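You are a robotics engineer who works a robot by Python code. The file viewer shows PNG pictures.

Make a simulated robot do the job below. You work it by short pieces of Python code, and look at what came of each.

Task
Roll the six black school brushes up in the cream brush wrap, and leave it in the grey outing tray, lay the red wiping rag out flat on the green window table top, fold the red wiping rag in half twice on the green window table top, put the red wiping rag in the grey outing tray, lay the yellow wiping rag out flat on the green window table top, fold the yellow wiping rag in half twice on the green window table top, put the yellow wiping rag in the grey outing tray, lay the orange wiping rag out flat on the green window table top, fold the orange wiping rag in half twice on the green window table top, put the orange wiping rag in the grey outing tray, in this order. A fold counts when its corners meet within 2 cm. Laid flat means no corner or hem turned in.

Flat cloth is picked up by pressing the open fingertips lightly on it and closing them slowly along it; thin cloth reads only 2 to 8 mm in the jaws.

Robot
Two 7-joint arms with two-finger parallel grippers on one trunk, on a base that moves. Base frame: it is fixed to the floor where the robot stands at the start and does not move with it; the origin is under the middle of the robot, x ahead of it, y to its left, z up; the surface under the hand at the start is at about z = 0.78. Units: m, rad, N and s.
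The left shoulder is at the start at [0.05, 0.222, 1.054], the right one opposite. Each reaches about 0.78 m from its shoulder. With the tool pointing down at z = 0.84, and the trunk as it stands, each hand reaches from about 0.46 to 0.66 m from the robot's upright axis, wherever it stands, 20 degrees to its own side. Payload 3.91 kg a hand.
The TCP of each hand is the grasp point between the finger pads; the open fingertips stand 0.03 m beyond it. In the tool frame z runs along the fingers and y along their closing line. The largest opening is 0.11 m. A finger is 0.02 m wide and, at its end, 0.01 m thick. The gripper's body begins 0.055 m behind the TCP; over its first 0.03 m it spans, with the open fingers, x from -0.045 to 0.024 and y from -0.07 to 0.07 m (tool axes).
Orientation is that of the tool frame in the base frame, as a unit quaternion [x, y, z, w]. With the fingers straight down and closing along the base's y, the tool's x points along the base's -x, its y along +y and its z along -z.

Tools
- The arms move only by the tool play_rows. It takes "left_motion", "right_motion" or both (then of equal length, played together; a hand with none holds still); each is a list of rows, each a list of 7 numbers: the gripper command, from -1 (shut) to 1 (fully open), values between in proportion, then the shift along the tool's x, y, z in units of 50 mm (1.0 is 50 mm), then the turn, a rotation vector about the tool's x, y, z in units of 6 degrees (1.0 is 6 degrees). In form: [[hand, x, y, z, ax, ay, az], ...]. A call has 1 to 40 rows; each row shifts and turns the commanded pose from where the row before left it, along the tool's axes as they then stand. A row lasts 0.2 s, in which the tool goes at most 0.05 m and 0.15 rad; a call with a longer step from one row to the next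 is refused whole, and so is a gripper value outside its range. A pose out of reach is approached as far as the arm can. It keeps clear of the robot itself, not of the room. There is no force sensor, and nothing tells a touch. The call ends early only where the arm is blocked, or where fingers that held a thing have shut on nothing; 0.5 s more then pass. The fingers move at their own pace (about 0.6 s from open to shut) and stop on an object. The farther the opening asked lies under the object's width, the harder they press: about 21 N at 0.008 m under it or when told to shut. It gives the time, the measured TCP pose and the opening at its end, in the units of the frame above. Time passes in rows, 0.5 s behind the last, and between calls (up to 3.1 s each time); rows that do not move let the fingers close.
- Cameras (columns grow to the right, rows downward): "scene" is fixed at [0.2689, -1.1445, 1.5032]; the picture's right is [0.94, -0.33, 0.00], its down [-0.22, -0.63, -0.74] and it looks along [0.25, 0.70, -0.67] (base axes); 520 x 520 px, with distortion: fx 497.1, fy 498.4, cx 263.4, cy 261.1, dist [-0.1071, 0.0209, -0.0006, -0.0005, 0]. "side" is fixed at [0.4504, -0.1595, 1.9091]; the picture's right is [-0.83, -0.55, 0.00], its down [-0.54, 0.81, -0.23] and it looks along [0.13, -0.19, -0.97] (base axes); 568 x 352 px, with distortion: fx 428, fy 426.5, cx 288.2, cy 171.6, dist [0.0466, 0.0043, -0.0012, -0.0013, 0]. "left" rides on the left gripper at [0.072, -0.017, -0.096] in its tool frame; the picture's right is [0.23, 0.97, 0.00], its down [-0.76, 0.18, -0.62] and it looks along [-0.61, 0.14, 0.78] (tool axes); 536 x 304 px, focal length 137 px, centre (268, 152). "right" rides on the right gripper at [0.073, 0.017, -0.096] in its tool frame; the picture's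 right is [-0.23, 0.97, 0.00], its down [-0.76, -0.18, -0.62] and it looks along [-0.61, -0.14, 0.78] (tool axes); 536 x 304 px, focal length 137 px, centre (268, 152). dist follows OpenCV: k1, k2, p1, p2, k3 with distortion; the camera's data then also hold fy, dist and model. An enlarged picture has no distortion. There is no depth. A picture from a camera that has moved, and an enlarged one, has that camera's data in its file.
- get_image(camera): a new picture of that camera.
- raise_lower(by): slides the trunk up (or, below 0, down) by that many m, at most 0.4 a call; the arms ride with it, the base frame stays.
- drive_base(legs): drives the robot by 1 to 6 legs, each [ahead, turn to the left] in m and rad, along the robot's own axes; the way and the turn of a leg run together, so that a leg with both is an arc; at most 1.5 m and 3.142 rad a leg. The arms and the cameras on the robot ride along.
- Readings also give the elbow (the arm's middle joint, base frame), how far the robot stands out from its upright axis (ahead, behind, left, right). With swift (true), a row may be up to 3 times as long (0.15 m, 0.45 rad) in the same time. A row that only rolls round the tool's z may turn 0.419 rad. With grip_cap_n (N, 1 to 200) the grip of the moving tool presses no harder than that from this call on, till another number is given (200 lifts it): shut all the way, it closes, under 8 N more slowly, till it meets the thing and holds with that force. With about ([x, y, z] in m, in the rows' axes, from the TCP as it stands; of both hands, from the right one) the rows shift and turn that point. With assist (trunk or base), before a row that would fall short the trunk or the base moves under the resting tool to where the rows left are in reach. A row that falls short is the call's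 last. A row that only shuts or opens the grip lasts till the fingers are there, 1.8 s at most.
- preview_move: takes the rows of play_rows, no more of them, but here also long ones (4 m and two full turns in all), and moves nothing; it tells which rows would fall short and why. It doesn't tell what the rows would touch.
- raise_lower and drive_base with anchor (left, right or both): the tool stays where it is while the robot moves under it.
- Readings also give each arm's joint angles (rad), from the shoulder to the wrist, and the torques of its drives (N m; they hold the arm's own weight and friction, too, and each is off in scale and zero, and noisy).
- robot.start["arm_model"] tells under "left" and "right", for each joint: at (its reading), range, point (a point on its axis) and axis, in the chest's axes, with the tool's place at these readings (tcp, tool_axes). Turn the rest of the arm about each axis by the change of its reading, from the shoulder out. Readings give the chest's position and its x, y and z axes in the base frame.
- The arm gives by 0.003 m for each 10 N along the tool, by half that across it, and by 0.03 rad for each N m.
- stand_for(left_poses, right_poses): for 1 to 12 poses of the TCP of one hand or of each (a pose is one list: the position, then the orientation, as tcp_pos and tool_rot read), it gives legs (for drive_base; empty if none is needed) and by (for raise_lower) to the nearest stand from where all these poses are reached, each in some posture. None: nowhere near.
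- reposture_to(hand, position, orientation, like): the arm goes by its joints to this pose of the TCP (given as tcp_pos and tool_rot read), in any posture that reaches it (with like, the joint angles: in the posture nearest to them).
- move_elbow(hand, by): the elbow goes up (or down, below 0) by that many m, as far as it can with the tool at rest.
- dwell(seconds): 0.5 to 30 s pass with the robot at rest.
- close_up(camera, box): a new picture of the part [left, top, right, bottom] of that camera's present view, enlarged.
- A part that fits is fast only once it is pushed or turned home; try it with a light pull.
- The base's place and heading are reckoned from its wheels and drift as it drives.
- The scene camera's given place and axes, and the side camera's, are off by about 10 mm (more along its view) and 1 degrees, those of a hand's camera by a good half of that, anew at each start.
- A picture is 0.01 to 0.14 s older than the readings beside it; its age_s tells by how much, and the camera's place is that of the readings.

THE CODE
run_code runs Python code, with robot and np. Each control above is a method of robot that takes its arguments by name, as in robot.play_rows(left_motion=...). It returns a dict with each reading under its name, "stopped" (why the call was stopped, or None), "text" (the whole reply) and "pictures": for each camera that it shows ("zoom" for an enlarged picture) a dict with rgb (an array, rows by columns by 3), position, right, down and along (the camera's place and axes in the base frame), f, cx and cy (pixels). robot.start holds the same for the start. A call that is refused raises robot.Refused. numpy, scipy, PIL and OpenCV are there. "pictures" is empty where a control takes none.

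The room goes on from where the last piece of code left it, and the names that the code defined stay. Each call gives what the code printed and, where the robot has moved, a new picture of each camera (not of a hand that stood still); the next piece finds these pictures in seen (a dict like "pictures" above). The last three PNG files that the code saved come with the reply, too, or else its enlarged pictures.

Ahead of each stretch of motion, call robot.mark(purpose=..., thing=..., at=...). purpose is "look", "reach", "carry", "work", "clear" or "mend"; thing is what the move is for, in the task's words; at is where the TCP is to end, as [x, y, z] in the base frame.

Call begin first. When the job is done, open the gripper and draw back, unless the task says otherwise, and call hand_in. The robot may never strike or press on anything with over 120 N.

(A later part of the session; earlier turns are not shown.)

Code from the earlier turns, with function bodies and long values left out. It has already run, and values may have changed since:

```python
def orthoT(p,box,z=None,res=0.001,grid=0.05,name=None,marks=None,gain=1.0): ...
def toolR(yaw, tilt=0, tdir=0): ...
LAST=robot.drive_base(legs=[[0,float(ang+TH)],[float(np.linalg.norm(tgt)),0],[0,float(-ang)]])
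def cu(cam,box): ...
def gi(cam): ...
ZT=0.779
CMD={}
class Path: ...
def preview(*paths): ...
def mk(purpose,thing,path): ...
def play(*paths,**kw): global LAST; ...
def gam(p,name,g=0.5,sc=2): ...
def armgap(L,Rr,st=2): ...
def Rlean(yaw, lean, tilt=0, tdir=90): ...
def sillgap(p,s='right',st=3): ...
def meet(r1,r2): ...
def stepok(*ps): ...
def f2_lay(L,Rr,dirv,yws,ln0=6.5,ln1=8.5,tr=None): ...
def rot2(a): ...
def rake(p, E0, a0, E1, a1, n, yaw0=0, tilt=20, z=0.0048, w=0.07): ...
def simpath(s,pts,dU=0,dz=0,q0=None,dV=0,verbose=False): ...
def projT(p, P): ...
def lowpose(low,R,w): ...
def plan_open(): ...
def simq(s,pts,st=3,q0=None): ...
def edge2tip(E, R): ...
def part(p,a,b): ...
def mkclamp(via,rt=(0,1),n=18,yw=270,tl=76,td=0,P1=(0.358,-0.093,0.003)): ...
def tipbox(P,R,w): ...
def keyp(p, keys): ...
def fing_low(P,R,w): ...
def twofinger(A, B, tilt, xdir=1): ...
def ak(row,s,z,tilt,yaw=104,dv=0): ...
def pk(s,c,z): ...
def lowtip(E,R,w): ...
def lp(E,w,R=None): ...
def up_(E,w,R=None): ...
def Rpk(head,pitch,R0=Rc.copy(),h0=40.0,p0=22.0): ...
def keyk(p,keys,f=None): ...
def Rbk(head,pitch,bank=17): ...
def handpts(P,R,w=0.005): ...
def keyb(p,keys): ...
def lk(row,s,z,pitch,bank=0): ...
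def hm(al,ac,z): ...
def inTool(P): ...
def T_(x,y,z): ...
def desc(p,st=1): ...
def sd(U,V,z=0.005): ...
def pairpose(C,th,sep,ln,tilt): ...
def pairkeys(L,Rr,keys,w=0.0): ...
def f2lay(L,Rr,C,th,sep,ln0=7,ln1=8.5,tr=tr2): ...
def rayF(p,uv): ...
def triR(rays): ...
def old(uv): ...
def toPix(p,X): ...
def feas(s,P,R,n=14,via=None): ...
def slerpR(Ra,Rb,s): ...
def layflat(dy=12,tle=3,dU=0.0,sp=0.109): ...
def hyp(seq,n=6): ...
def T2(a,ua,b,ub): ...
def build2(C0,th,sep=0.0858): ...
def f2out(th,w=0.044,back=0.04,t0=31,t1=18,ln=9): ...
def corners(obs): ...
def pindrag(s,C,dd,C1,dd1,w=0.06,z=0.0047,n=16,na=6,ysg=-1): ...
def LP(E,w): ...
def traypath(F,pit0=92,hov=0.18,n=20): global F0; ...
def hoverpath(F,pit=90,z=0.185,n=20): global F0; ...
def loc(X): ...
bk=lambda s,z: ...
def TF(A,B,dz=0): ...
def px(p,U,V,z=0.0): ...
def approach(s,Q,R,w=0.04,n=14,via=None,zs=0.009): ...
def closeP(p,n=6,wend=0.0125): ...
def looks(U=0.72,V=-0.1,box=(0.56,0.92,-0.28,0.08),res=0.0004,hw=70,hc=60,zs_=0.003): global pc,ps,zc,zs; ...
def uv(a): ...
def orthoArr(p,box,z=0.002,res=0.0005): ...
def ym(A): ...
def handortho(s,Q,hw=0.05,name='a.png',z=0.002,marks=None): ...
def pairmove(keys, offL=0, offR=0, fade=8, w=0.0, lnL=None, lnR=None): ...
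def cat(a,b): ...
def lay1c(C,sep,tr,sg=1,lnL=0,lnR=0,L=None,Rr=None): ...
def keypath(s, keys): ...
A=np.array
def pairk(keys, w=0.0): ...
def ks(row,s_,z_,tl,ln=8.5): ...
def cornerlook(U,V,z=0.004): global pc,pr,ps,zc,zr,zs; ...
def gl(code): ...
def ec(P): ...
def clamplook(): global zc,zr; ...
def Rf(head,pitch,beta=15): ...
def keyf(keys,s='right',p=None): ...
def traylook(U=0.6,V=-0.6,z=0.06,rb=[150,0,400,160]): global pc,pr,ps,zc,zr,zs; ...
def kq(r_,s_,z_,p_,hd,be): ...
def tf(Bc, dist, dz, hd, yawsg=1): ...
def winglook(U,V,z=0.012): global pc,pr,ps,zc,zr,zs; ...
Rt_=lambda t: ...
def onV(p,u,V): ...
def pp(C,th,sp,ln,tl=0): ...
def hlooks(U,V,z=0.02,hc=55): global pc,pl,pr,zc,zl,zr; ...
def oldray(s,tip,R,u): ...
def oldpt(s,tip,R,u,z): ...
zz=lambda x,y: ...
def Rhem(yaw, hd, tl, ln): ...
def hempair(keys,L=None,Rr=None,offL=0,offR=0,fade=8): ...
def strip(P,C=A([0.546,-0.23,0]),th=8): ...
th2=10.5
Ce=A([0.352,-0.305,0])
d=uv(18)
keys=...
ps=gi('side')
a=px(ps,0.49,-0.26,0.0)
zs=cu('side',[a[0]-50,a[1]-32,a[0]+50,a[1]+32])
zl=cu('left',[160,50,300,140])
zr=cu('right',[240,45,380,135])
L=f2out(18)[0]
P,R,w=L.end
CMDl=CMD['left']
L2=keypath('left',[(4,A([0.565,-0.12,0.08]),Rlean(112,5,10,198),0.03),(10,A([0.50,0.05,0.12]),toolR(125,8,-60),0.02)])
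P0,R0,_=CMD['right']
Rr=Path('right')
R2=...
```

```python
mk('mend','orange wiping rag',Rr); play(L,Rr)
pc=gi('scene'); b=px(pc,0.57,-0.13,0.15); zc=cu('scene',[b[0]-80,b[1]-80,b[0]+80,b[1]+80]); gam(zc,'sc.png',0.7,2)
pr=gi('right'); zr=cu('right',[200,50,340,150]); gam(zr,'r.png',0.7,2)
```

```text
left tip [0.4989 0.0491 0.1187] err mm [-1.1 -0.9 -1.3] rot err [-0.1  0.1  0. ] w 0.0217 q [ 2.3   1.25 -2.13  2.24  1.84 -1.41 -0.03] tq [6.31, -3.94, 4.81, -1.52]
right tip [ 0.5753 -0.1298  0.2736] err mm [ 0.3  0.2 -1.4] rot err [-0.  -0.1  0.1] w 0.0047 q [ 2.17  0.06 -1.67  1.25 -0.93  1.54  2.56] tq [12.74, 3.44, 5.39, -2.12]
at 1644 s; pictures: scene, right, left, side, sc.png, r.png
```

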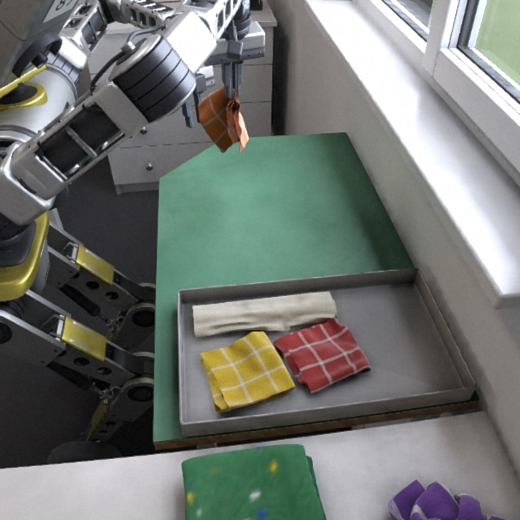

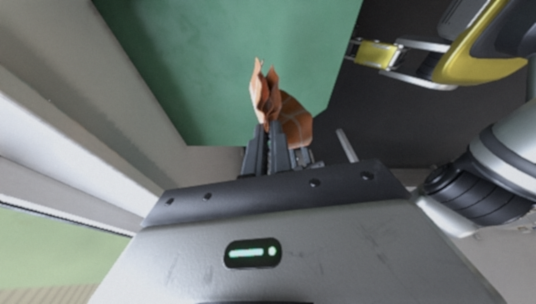

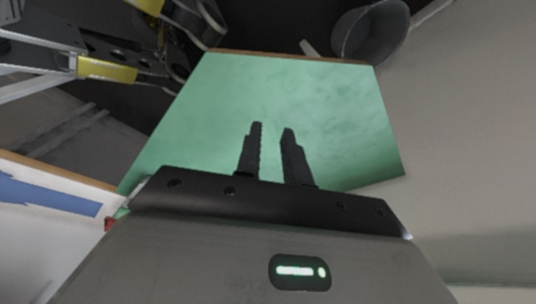

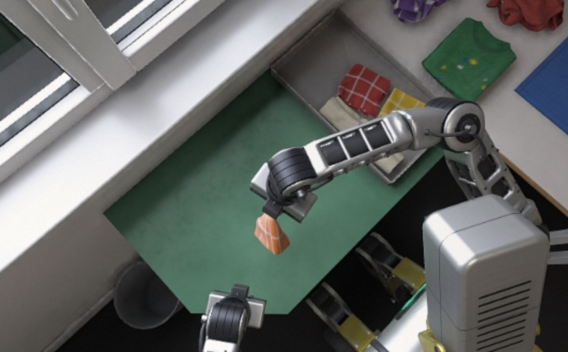

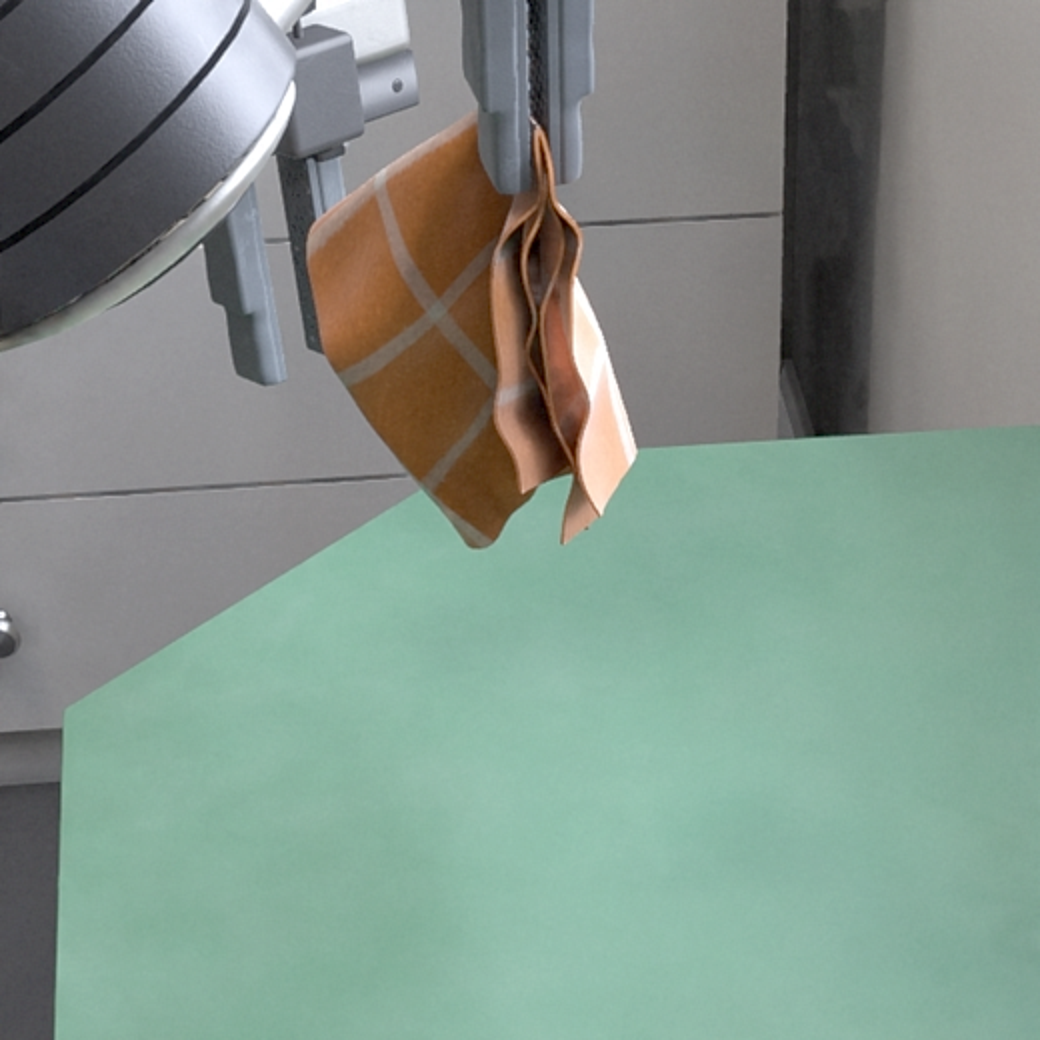

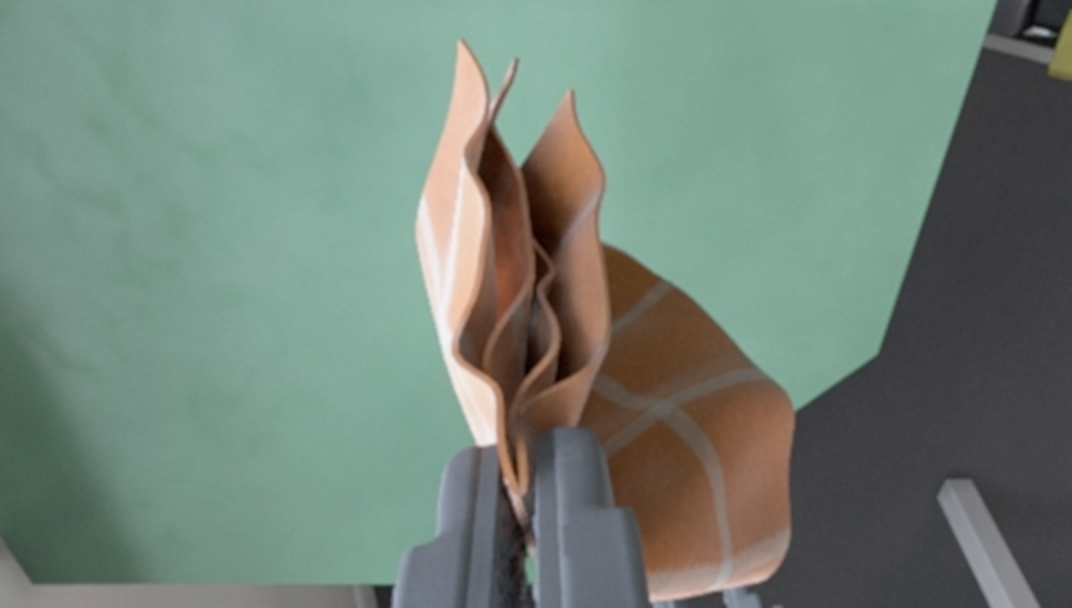

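```python
z1=cu('scene',[b[0]-22,b[1]-70,b[0]+22,b[1]-26]); gam(z1,'sc.png',0.6,2)
z2=cu('right',[245,100,290,140]); gam(z2,'r.png',0.6,2)
Rq=lambda t,y=-75:Rlean(y,0,t,y+90)
p=keypath('right',[(6,A([0.645,-0.16,0.19]),Rq(10),0.0),(10,A([0.655,-0.185,0.135]),Rq(15),0.0),(14,A([0.615,-0.20,0.095]),Rq(25),0.0),(18,A([0.56,-0.215,0.045]),Rq(38),0.0),(22,A([0.525,-0.225,0.013]),Rq(45),0.0)])
stepok(p); sillgap(p); armgap(Path('left'),p,4); r=preview(p); print(simpath('right',p.pts)[1][::3].round(2))
```

```text
max step 0.057 0.022
sill/wall [(0, 225, 272), (3, 178, 234), (6, 154, 216), (9, 151, 213), (12, 176, 237), (15, 234, 290), (18, 300, 350), (21, 341, 385, 'X'), (22, 345, 388, 'X')] [ 0.99  0.48 -1.49  2.37 -2.82  1.71  2.96]
(0, 150, (0.35)) (4, 164, (0.26)) (8, 179, (0.21)) (12, 185, (0.21)) (16, 188, (0.21)) (20, 207, (0.21)) (22, 218, (0.21), 'X')
[ 2.3   1.25 -2.13  2.24  1.84 -1.41 -0.04] [ 0.99  0.48 -1.49  2.37 -2.82  1.71  2.96]
22 rows: right hand would fall short: row 22 (row 22: joint 5, 7 at its end (1 is at the shoulder); short by 0.006 m and 0.017 rad; another posture of the arm reaches the last pose; with assist the robot looks for a place from which the rows are in reach)
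[[ 2.17  0.07 -1.67  1.25 -0.92  1.55  2.56]
 [ 2.11  0.05 -1.75  1.22 -1.04  1.49  2.47]
 [ 2.07  0.06 -1.84  1.28 -1.16  1.4   2.46]
 [ 2.03  0.14 -1.91  1.43 -1.27  1.25  2.53]
 [ 2.05  0.22 -1.99  1.67 -1.45  1.09  2.73]
 [ 1.63  0.38 -1.62  1.99 -2.02  1.42  2.96]
 [ 1.15  0.43 -1.42  2.25 -2.55  1.69  2.96]
 [ 0.99  0.46 -1.47  2.35 -2.82  1.73  2.96]]
at 1645 s; pictures: scene, side, sc.png, r.png
```

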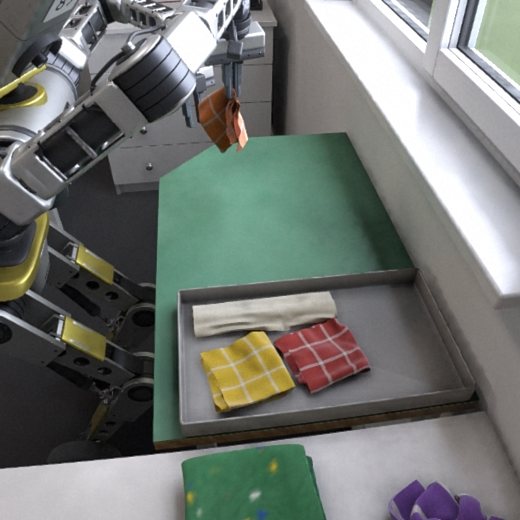

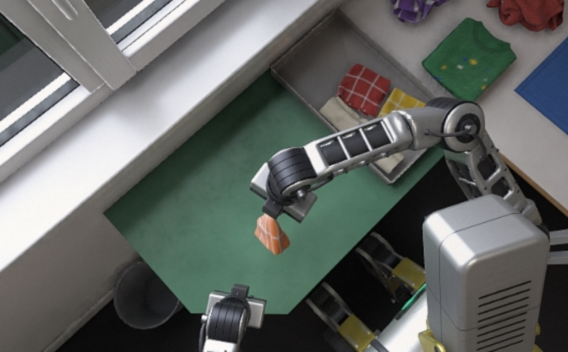

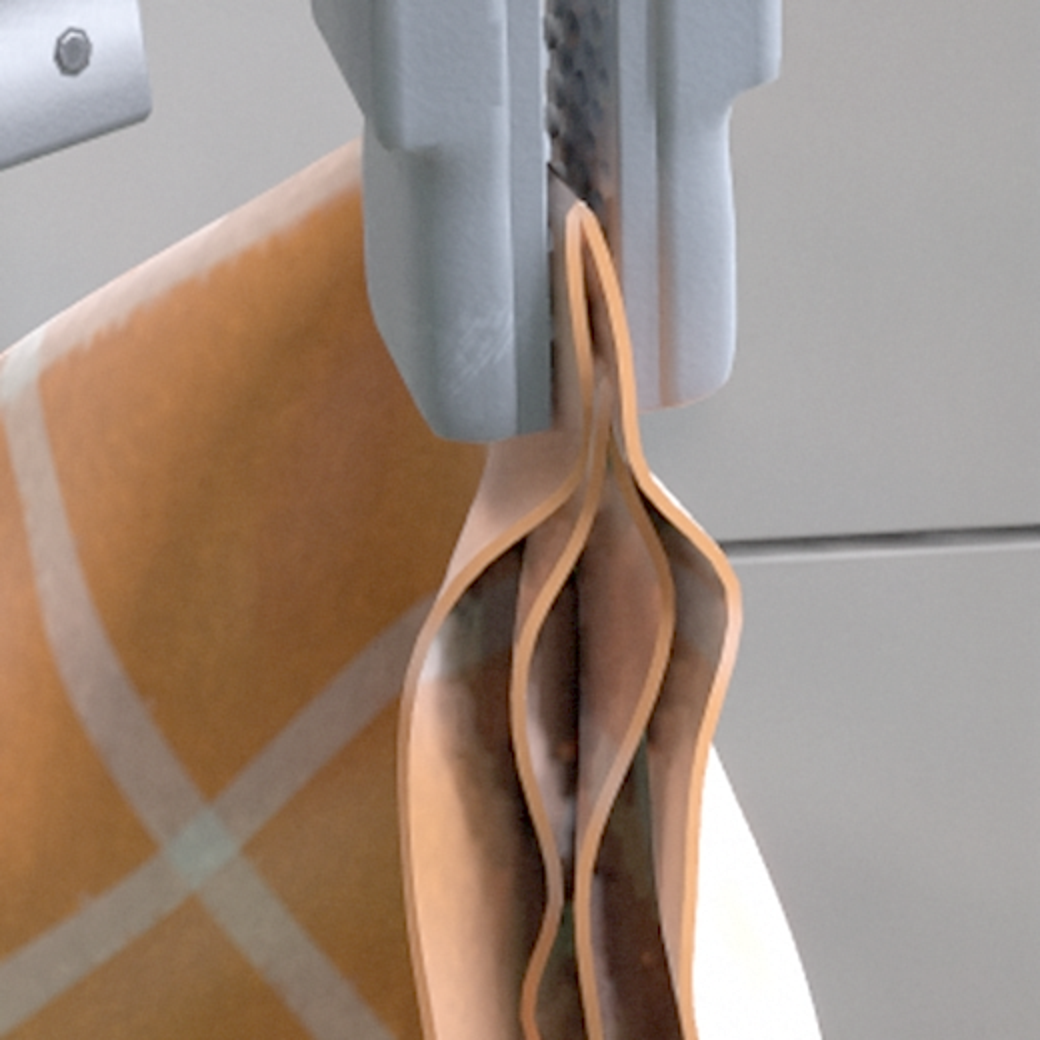

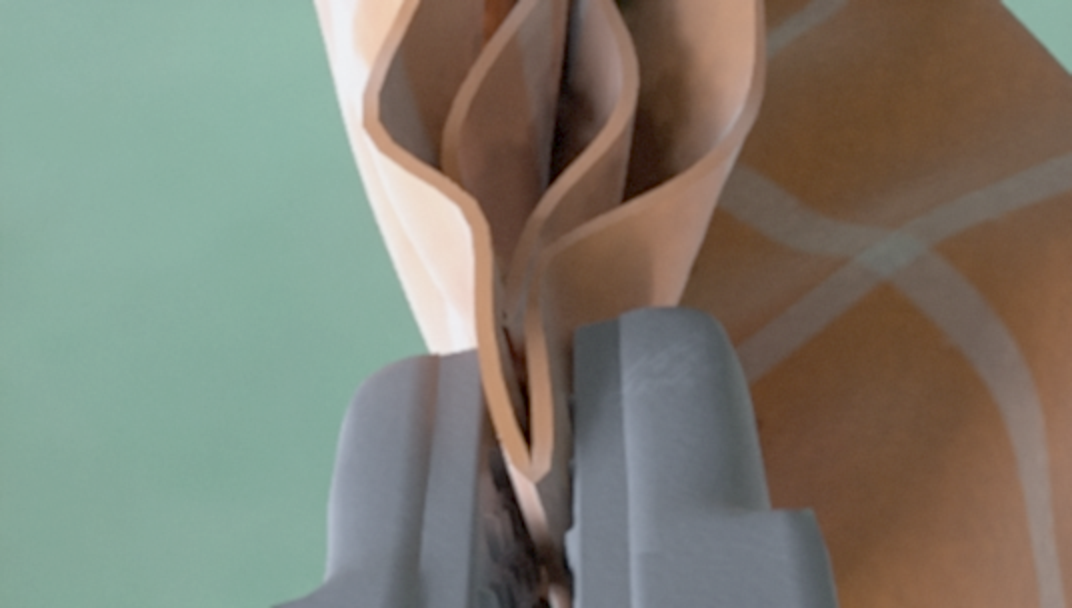

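```python
Rq=lambda t,y=-75:Rlean(y,0,t,y-90)
p=keypath('right',[(6,A([0.47,-0.21,0.20]),Rq(15),0.0),(10,A([0.43,-0.255,0.135]),Rq(25),0.0),(14,A([0.465,-0.25,0.09]),Rq(33),0.0),(18,A([0.525,-0.235,0.045]),Rq(38),0.0),(22,A([0.565,-0.225,0.013]),Rq(40),0.0)])
stepok(p); sillgap(p); armgap(Path('left'),p,4); r=preview(p); print(simpath('right',p.pts)[1][::3].round(2))
if 'short' not in r['text']:
    mk('mend','orange wiping rag',p); play(p)
    P,R,_=CMD['right']; p=Path('right'); p.add(P,R,0.014).wait(1)
    for k in (0.004,0.008,0.011): p.add(P-R[:,2]*k,R,0.014)
    mk('mend','orange wiping rag',p); play(p)
    pc=gi('scene'); b=px(pc,0.56,-0.235,0.015); zc=cu('scene',[b[0]-22,b[1]-22,b[0]+22,b[1]+22]); gam(zc,'sc.png',0.6,2)
    pr=gi('right'); zr=cu('right',[240,95,310,140]); gam(zr,'r.png',0.6,2)
```

```text
max step 0.058 0.026
sill/wall [(0, 225, 272), (3, 262, 314), (6, 285, 342), (9, 299, 351), (12, 261, 321), (15, 205, 267), (18, 148, 209), (21, 120, 174), (22, 115, 164)] [ 1.56 -0.09 -2.    0.79 -0.9   1.86  2.14]
(0, 150, (0.35)) (4, 161, (0.26)) (8, 186, (0.21)) (12, 195, (0.21)) (16, 196, (0.21)) (20, 211, (0.21)) (22, 222, (0.21))
[ 2.3   1.25 -2.13  2.24  1.84 -1.41 -0.04] [ 1.56 -0.09 -2.    0.79 -0.9   1.86  2.14]
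22 rows: every row is in reach
[[ 2.17  0.07 -1.67  1.25 -0.92  1.55  2.56]
 [ 2.16  0.17 -1.68  1.51 -0.85  1.58  2.66]
 [ 2.12  0.23 -1.73  1.7  -0.81  1.6   2.71]
 [ 2.03  0.35 -1.8   1.89 -0.81  1.54  2.73]
 [ 1.92  0.31 -1.86  1.81 -0.82  1.55  2.66]
 [ 1.8   0.22 -1.92  1.56 -0.84  1.63  2.52]
 [ 1.68  0.08 -1.96  1.2  -0.86  1.74  2.34]
 [ 1.59 -0.05 -1.99  0.89 -0.89  1.83  2.19]]
right tip [ 0.5656 -0.2255  0.0117] err mm [ 0.6 -0.5 -1.3] rot err [-0.1 -0.1 -0.2] w 0.0047 q [ 1.56 -0.1  -2.01  0.78 -0.89  1.85  2.14] tq [14.81, -0.48, 3.69, -1.02]
right tip [ 0.572  -0.2236  0.0195] err mm [ 0.2 -0.4 -1.9] rot err [-0.1 -0.1 -0.2] w 0.0136 q [ 1.56 -0.12 -2.01  0.72 -0.89  1.89  2.12] tq [14.84, -0.46, 3.69, -1.4]
at 1651 s; pictures: scene, right, side, sc.png, r.png
```

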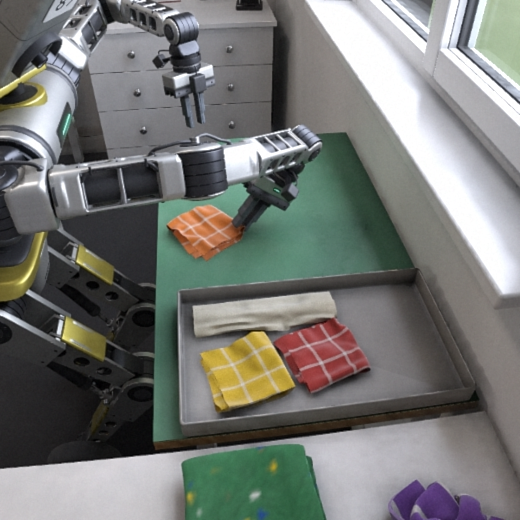

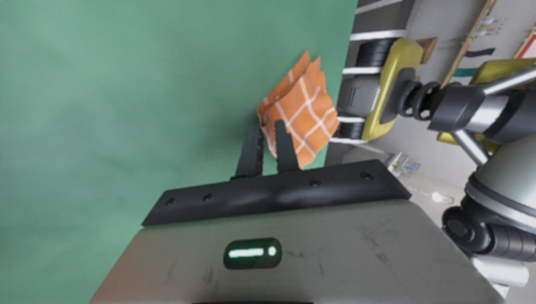

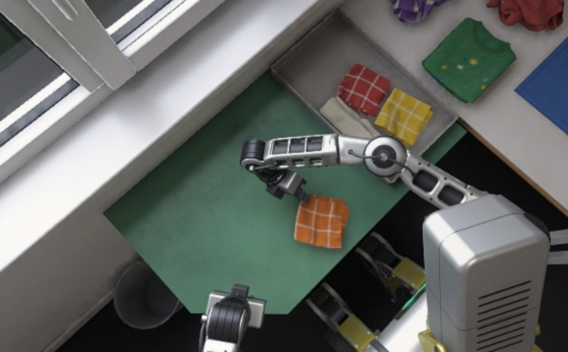

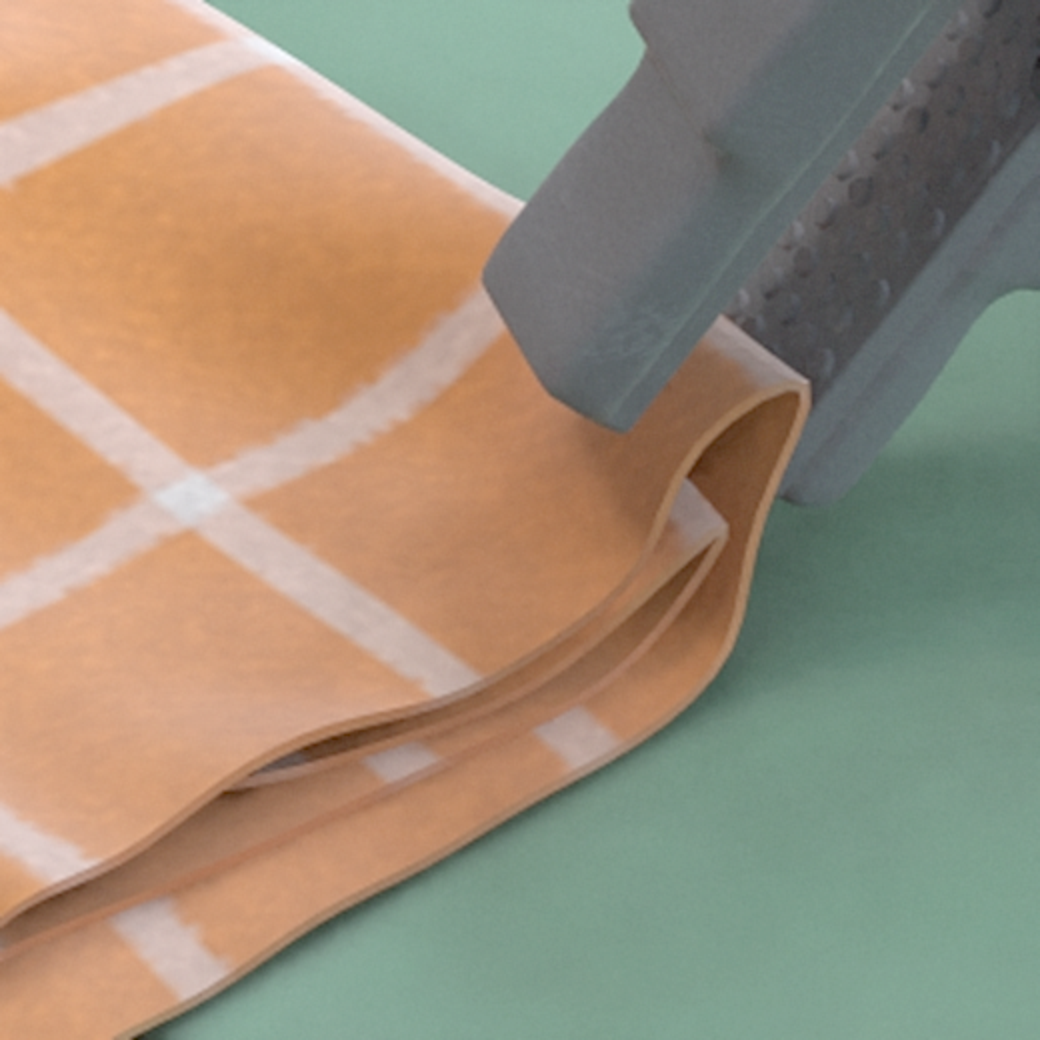

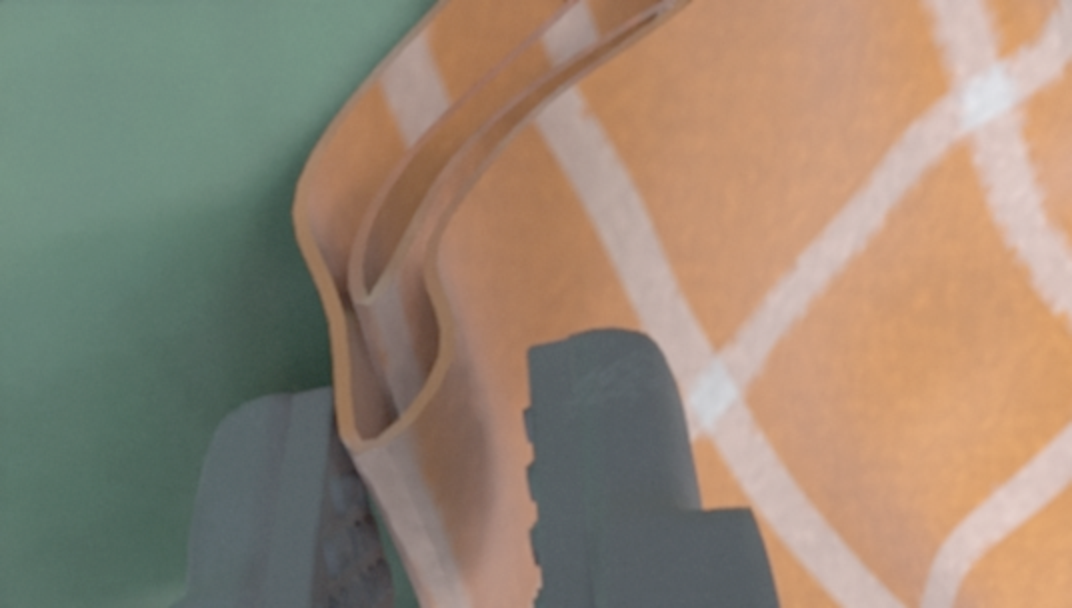

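```python
ps=gi('side'); a=px(ps,0.49,-0.19,0.0); zs=cu('side',[a[0]-55,a[1]-40,a[0]+55,a[1]+40]); orthoT(zs,(0.39,0.60,-0.30,-0.09),z=ZT+0.006,res=0.00022,grid=0.02,name='o1.png',gain=1.3)
print(T2(zc,(808,385),zr,(360,452)),T2(zc,(728,528),zr,(366,303)))
P,R,_=CMD['right']
for X in (T2(zc,(808,385),zr,(360,452))[0],T2(zc,(728,528),zr,(366,303))[0]): print((R.T@(X-A([0.572,-0.2236,0.0195]))*1000).round(1))
```

```text
(array([ 0.5863, -0.2309,  0.0257]), 0.5) (array([ 0.5781, -0.2383,  0.0159]), 0.5)
[ 10.8  -5.1 -12.4]
[15.8 -3.9  1.4]
at 1651 s; pictures: o1.png
```

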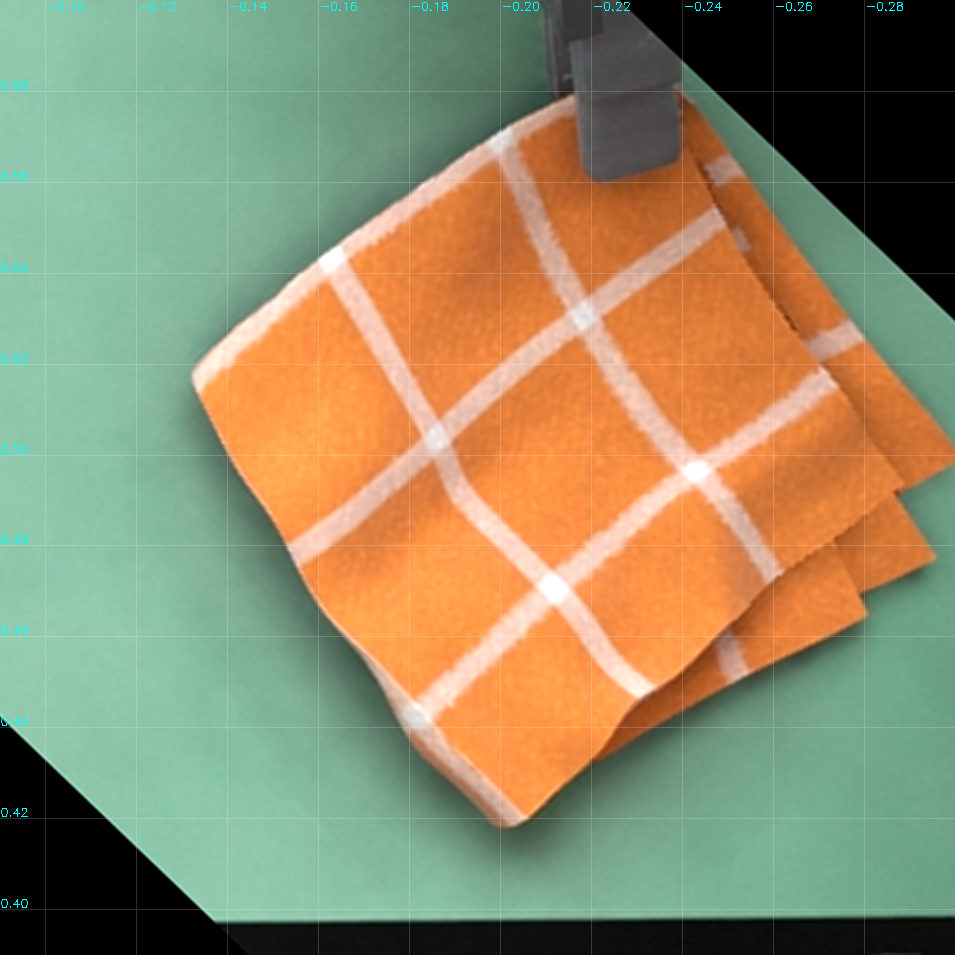

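```python
P,R,_=CMD['right']; P2=P-R[:,2]*0.0012-R[:,1]*0.0025
p=Path('right'); p.add(P2,R,0.014).add(P2,R,0.0).add(P2,R,0.0); mk('mend','orange wiping rag',p); play(p)
if LAST['right_grip_width']>0.001:
    p=keypath('right',[(5,A([0.565,-0.215,0.08]),Rlean(-75,0,20,195),0.0),(12,A([0.575,-0.18,0.20]),toolR(-77,5,90),0.0),(18,A([0.575,-0.12,0.275]),toolR(-80,10,90),0.0)])
    stepok(p); r=preview(p)
    if 'short' not in r['text']: mk('mend','orange wiping rag',p); play(p)
pc=gi('scene'); b=px(pc,0.57,-0.12,0.15); zc=cu('scene',[b[0]-80,b[1]-80,b[0]+80,b[1]+80]); gam(zc,'sc.png',0.7,2)
pr=gi('right'); zr=cu('right',[200,50,340,150]); gam(zr,'r.png',0.7,2)
```

```text
right tip [ 0.5742 -0.2227  0.0196] err mm [-0.3 -0.3 -1.1] rot err [-0.1 -0.1 -0.2] w 0.0025 q [ 1.56 -0.13 -2.01  0.7  -0.89  1.9   2.1 ] tq [15.64, 0.86, 3.55, -0.89]
max step 0.07 0.019
18 rows: every row is in reach
right tip [ 0.5752 -0.1201  0.2733] err mm [ 0.2 -0.1 -1.7] rot err [ 0.  -0.1 -0.1] w 0.0025 q [ 2.18  0.03 -1.69  1.22 -0.9   1.53  2.59] tq [12.54, 3.44, 5.19, -2.48]
at 1657 s; pictures: scene, right, side, sc.png, r.png
```

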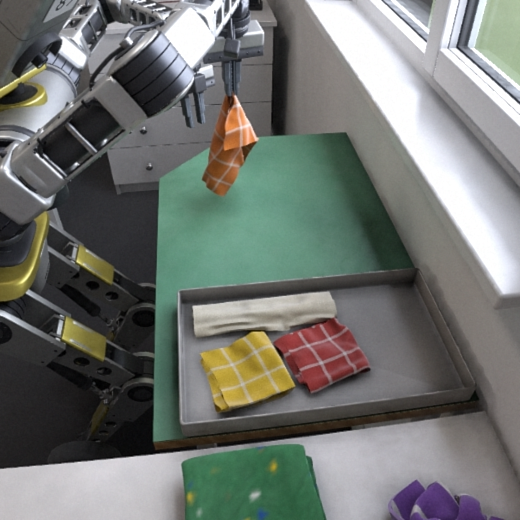

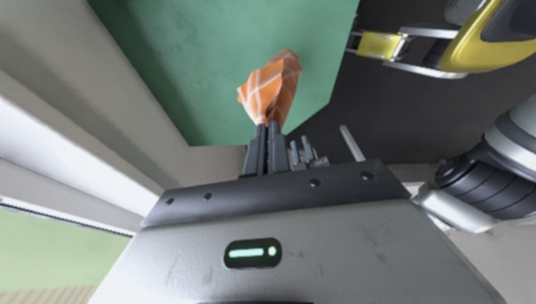

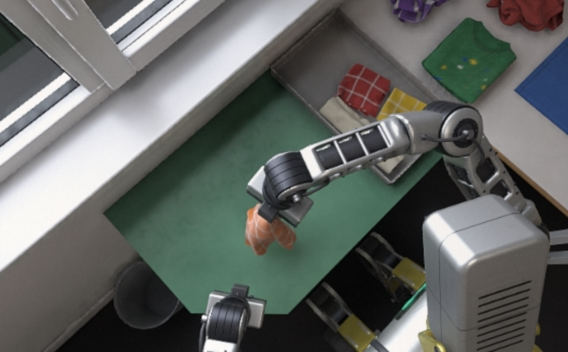

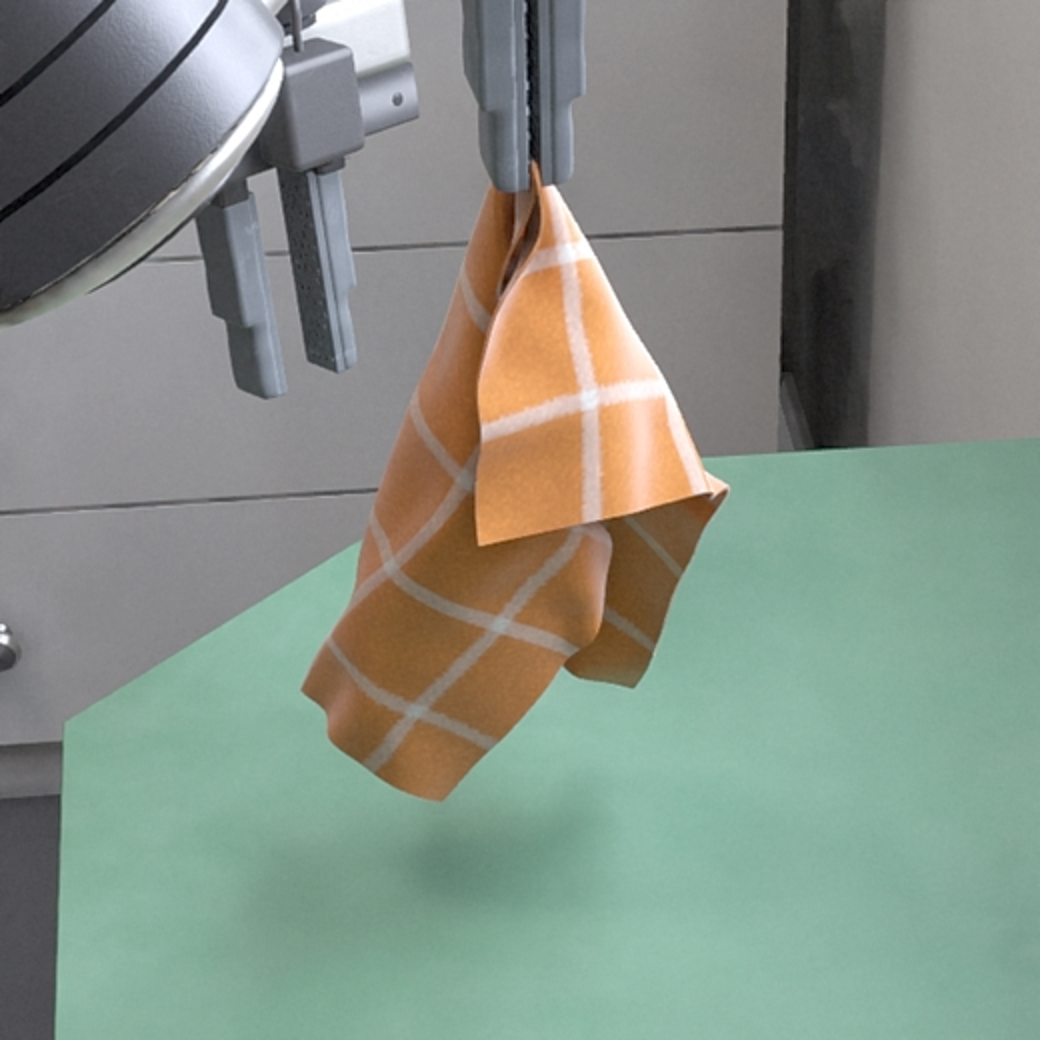

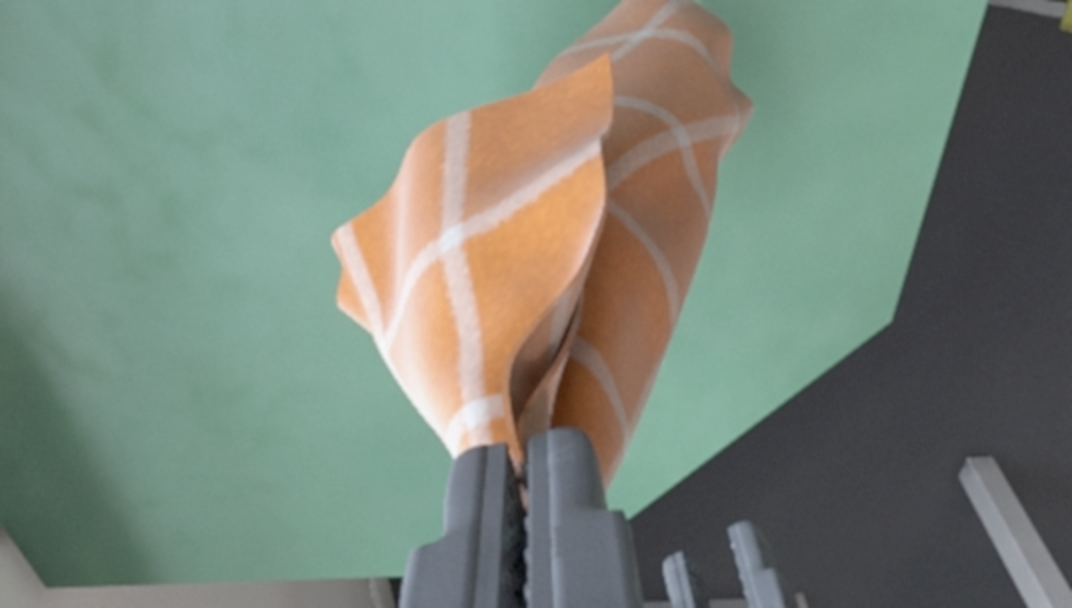

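```python
zr=cu('right',[215,30,325,130]); gam(zr,'r.png',0.7,2)
ps=gi('side'); a=px(ps,0.57,-0.10,0.1); zs=cu('side',[a[0]-42,a[1]-28,a[0]+42,a[1]+28]); gam(zs,'o1.png',0.7,2)
pl=gi('left'); print(px(pl,0.55,-0.12,0.03)); gam(pl,'l.png',0.7,2)
```

```text
[231.3175 159.5661]
at 1661 s; pictures: r.png, o1.png, l.png
```

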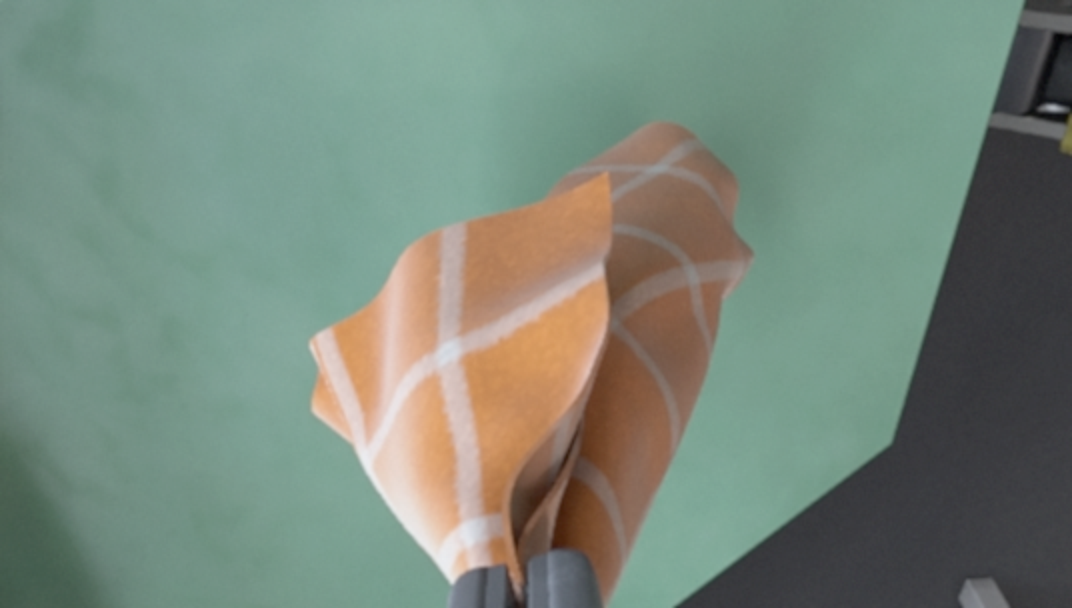

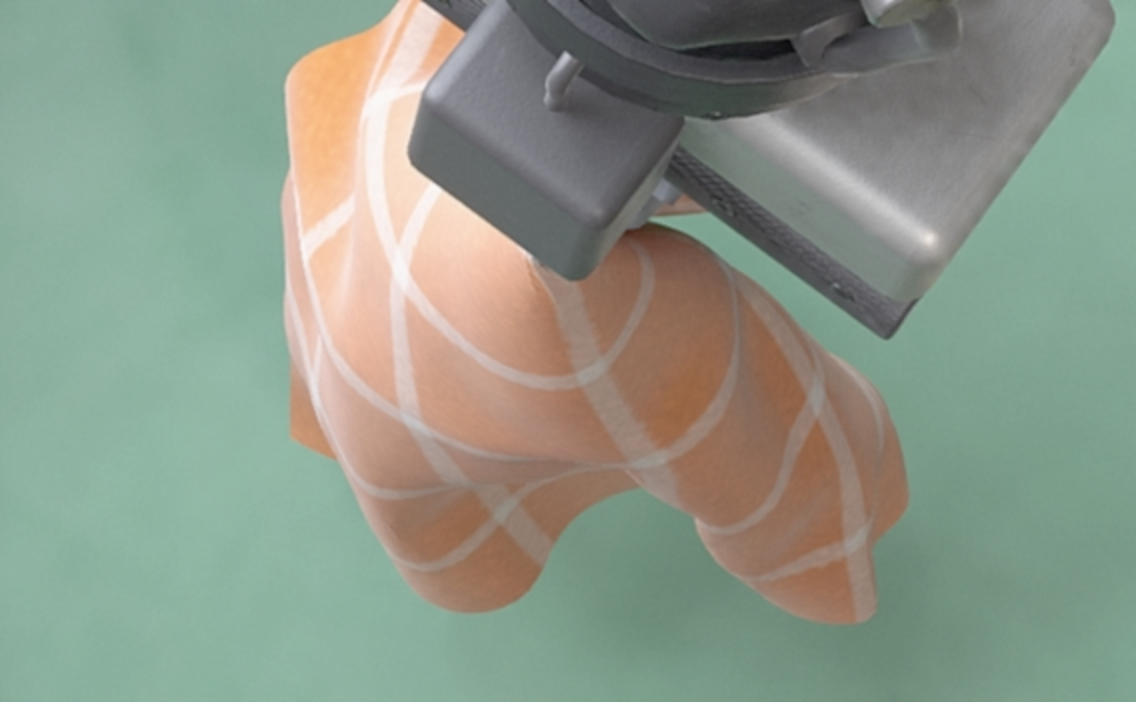

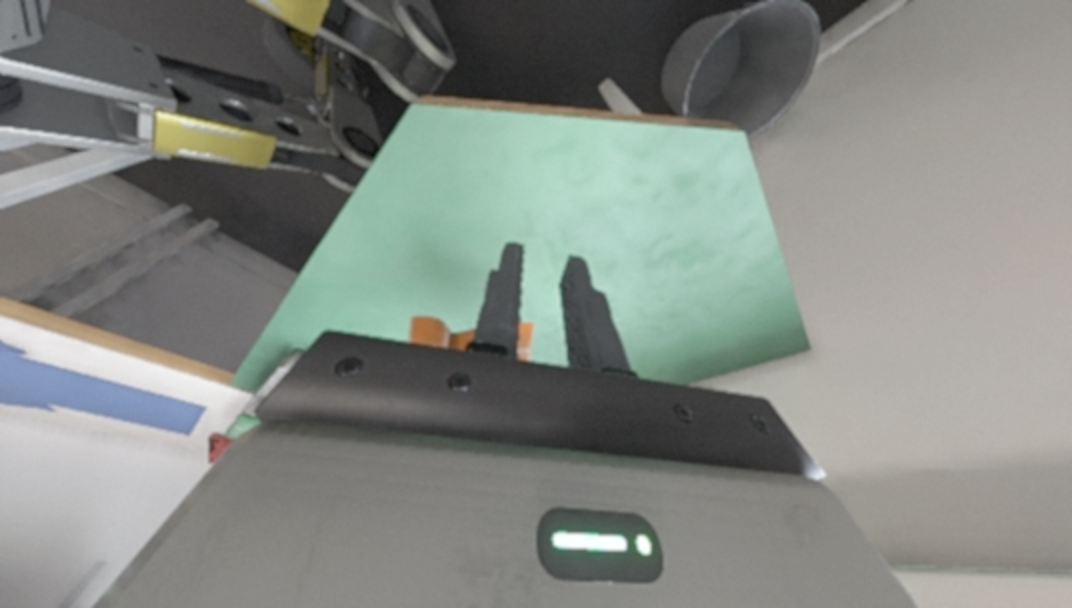

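```python
p=keypath('right',[(2,A([0.575,-0.125,0.255]),toolR(-80,8,90),0.0),(5,A([0.572,-0.165,0.228]),toolR(-83,6,90),0.0),(10,A([0.565,-0.255,0.172]),toolR(-88,0,90),0.0)])
stepok(p); r=preview(p)
if 'short' not in r['text']: mk('mend','orange wiping rag',p); play(p)
pc=gi('scene'); b=px(pc,0.57,-0.18,0.07); zc=cu('scene',[b[0]-80,b[1]-80,b[0]+80,b[1]+80]); gam(zc,'sc.png',0.7,2)
ps=gi('side'); a=px(ps,0.57,-0.15,0.03); zs=cu('side',[a[0]-75,a[1]-50,a[0]+75,a[1]+50]); orthoT(zs,(0.43,0.71,-0.30,-0.02),z=ZT+0.004,res=0.00035,grid=0.02,name='o1.png',gain=1.2)
```

```text
max step 0.027 0.023
10 rows: every row is in reach
right tip [ 0.5649 -0.2557  0.1704] err mm [-0.1 -0.7 -1.6] rot err [-0.1  0.1  0.2] w 0.0025 q [ 2.16  0.37 -1.91  1.72 -1.04  1.41  2.74] tq [12.1, 1.05, 5.35, -2.2]
at 1666 s; pictures: scene, right, side, sc.png, o1.png
```

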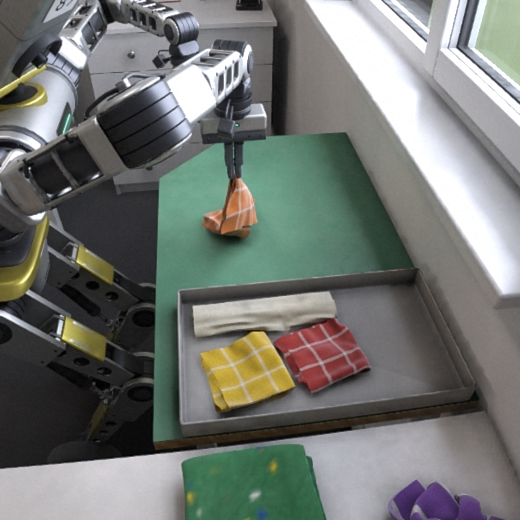

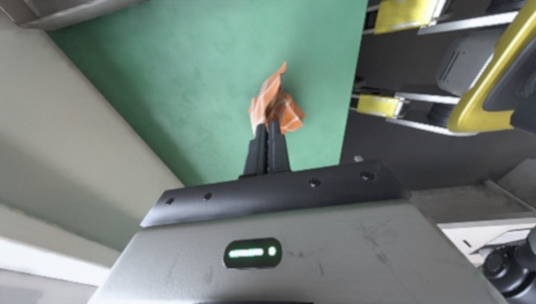

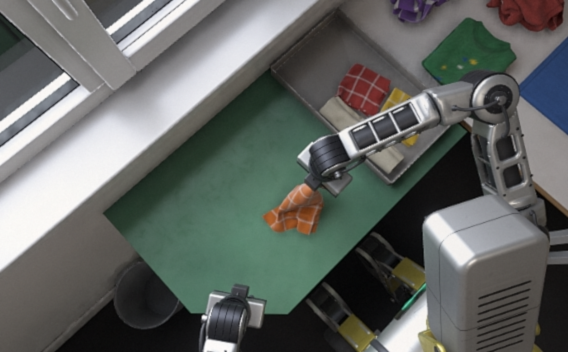

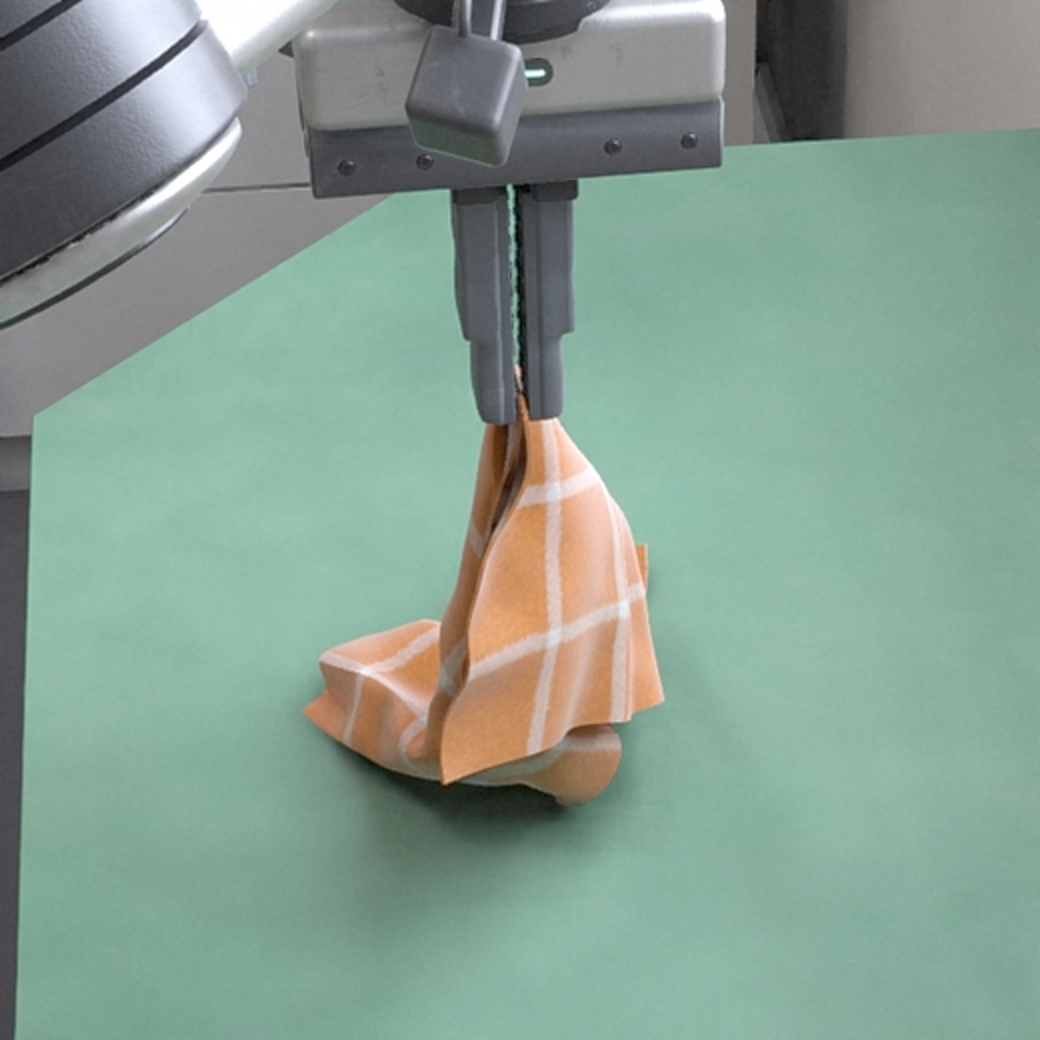

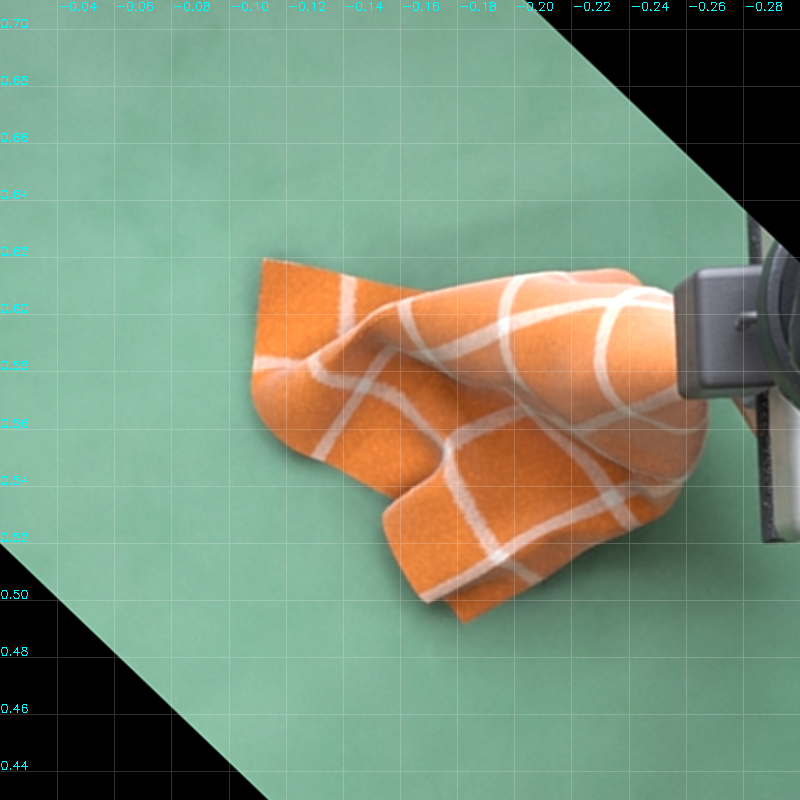

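```python
p=keypath('right',[(4,A([0.585,-0.30,0.125]),toolR(-85,0,90),0.0),(8,A([0.60,-0.335,0.065]),toolR(-80,0,90),0.0),(11,A([0.605,-0.35,0.028]),toolR(-78,0,90),0.0)])
stepok(p); r=preview(p)
if 'short' not in r['text']: mk('mend','orange wiping rag',p); play(p)
pc=gi('scene'); b=px(pc,0.57,-0.24,0.02); zc=cu('scene',[b[0]-70,b[1]-70,b[0]+70,b[1]+70]); gam(zc,'sc.png',0.7,2)
ps=gi('side'); a=px(ps,0.57,-0.22,0.01); zs=cu('side',[a[0]-75,a[1]-50,a[0]+75,a[1]+50]); orthoT(zs,(0.43,0.71,-0.37,-0.09),z=ZT+0.004,res=0.0003,grid=0.02,name='o1.png',gain=1.2)
```

```text
max step 0.022 0.019
11 rows: every row is in reach
right tip [ 0.6056 -0.3505  0.026 ] err mm [ 0.6 -0.5 -2. ] rot err [-0.1  0.1  0.1] w 0.0025 q [ 1.9   0.58 -2.1   1.75 -1.35  1.2   2.42] tq [13.65, -0.27, 6.06, -0.34]
at 1669 s; pictures: scene, right, side, sc.png, o1.png
```

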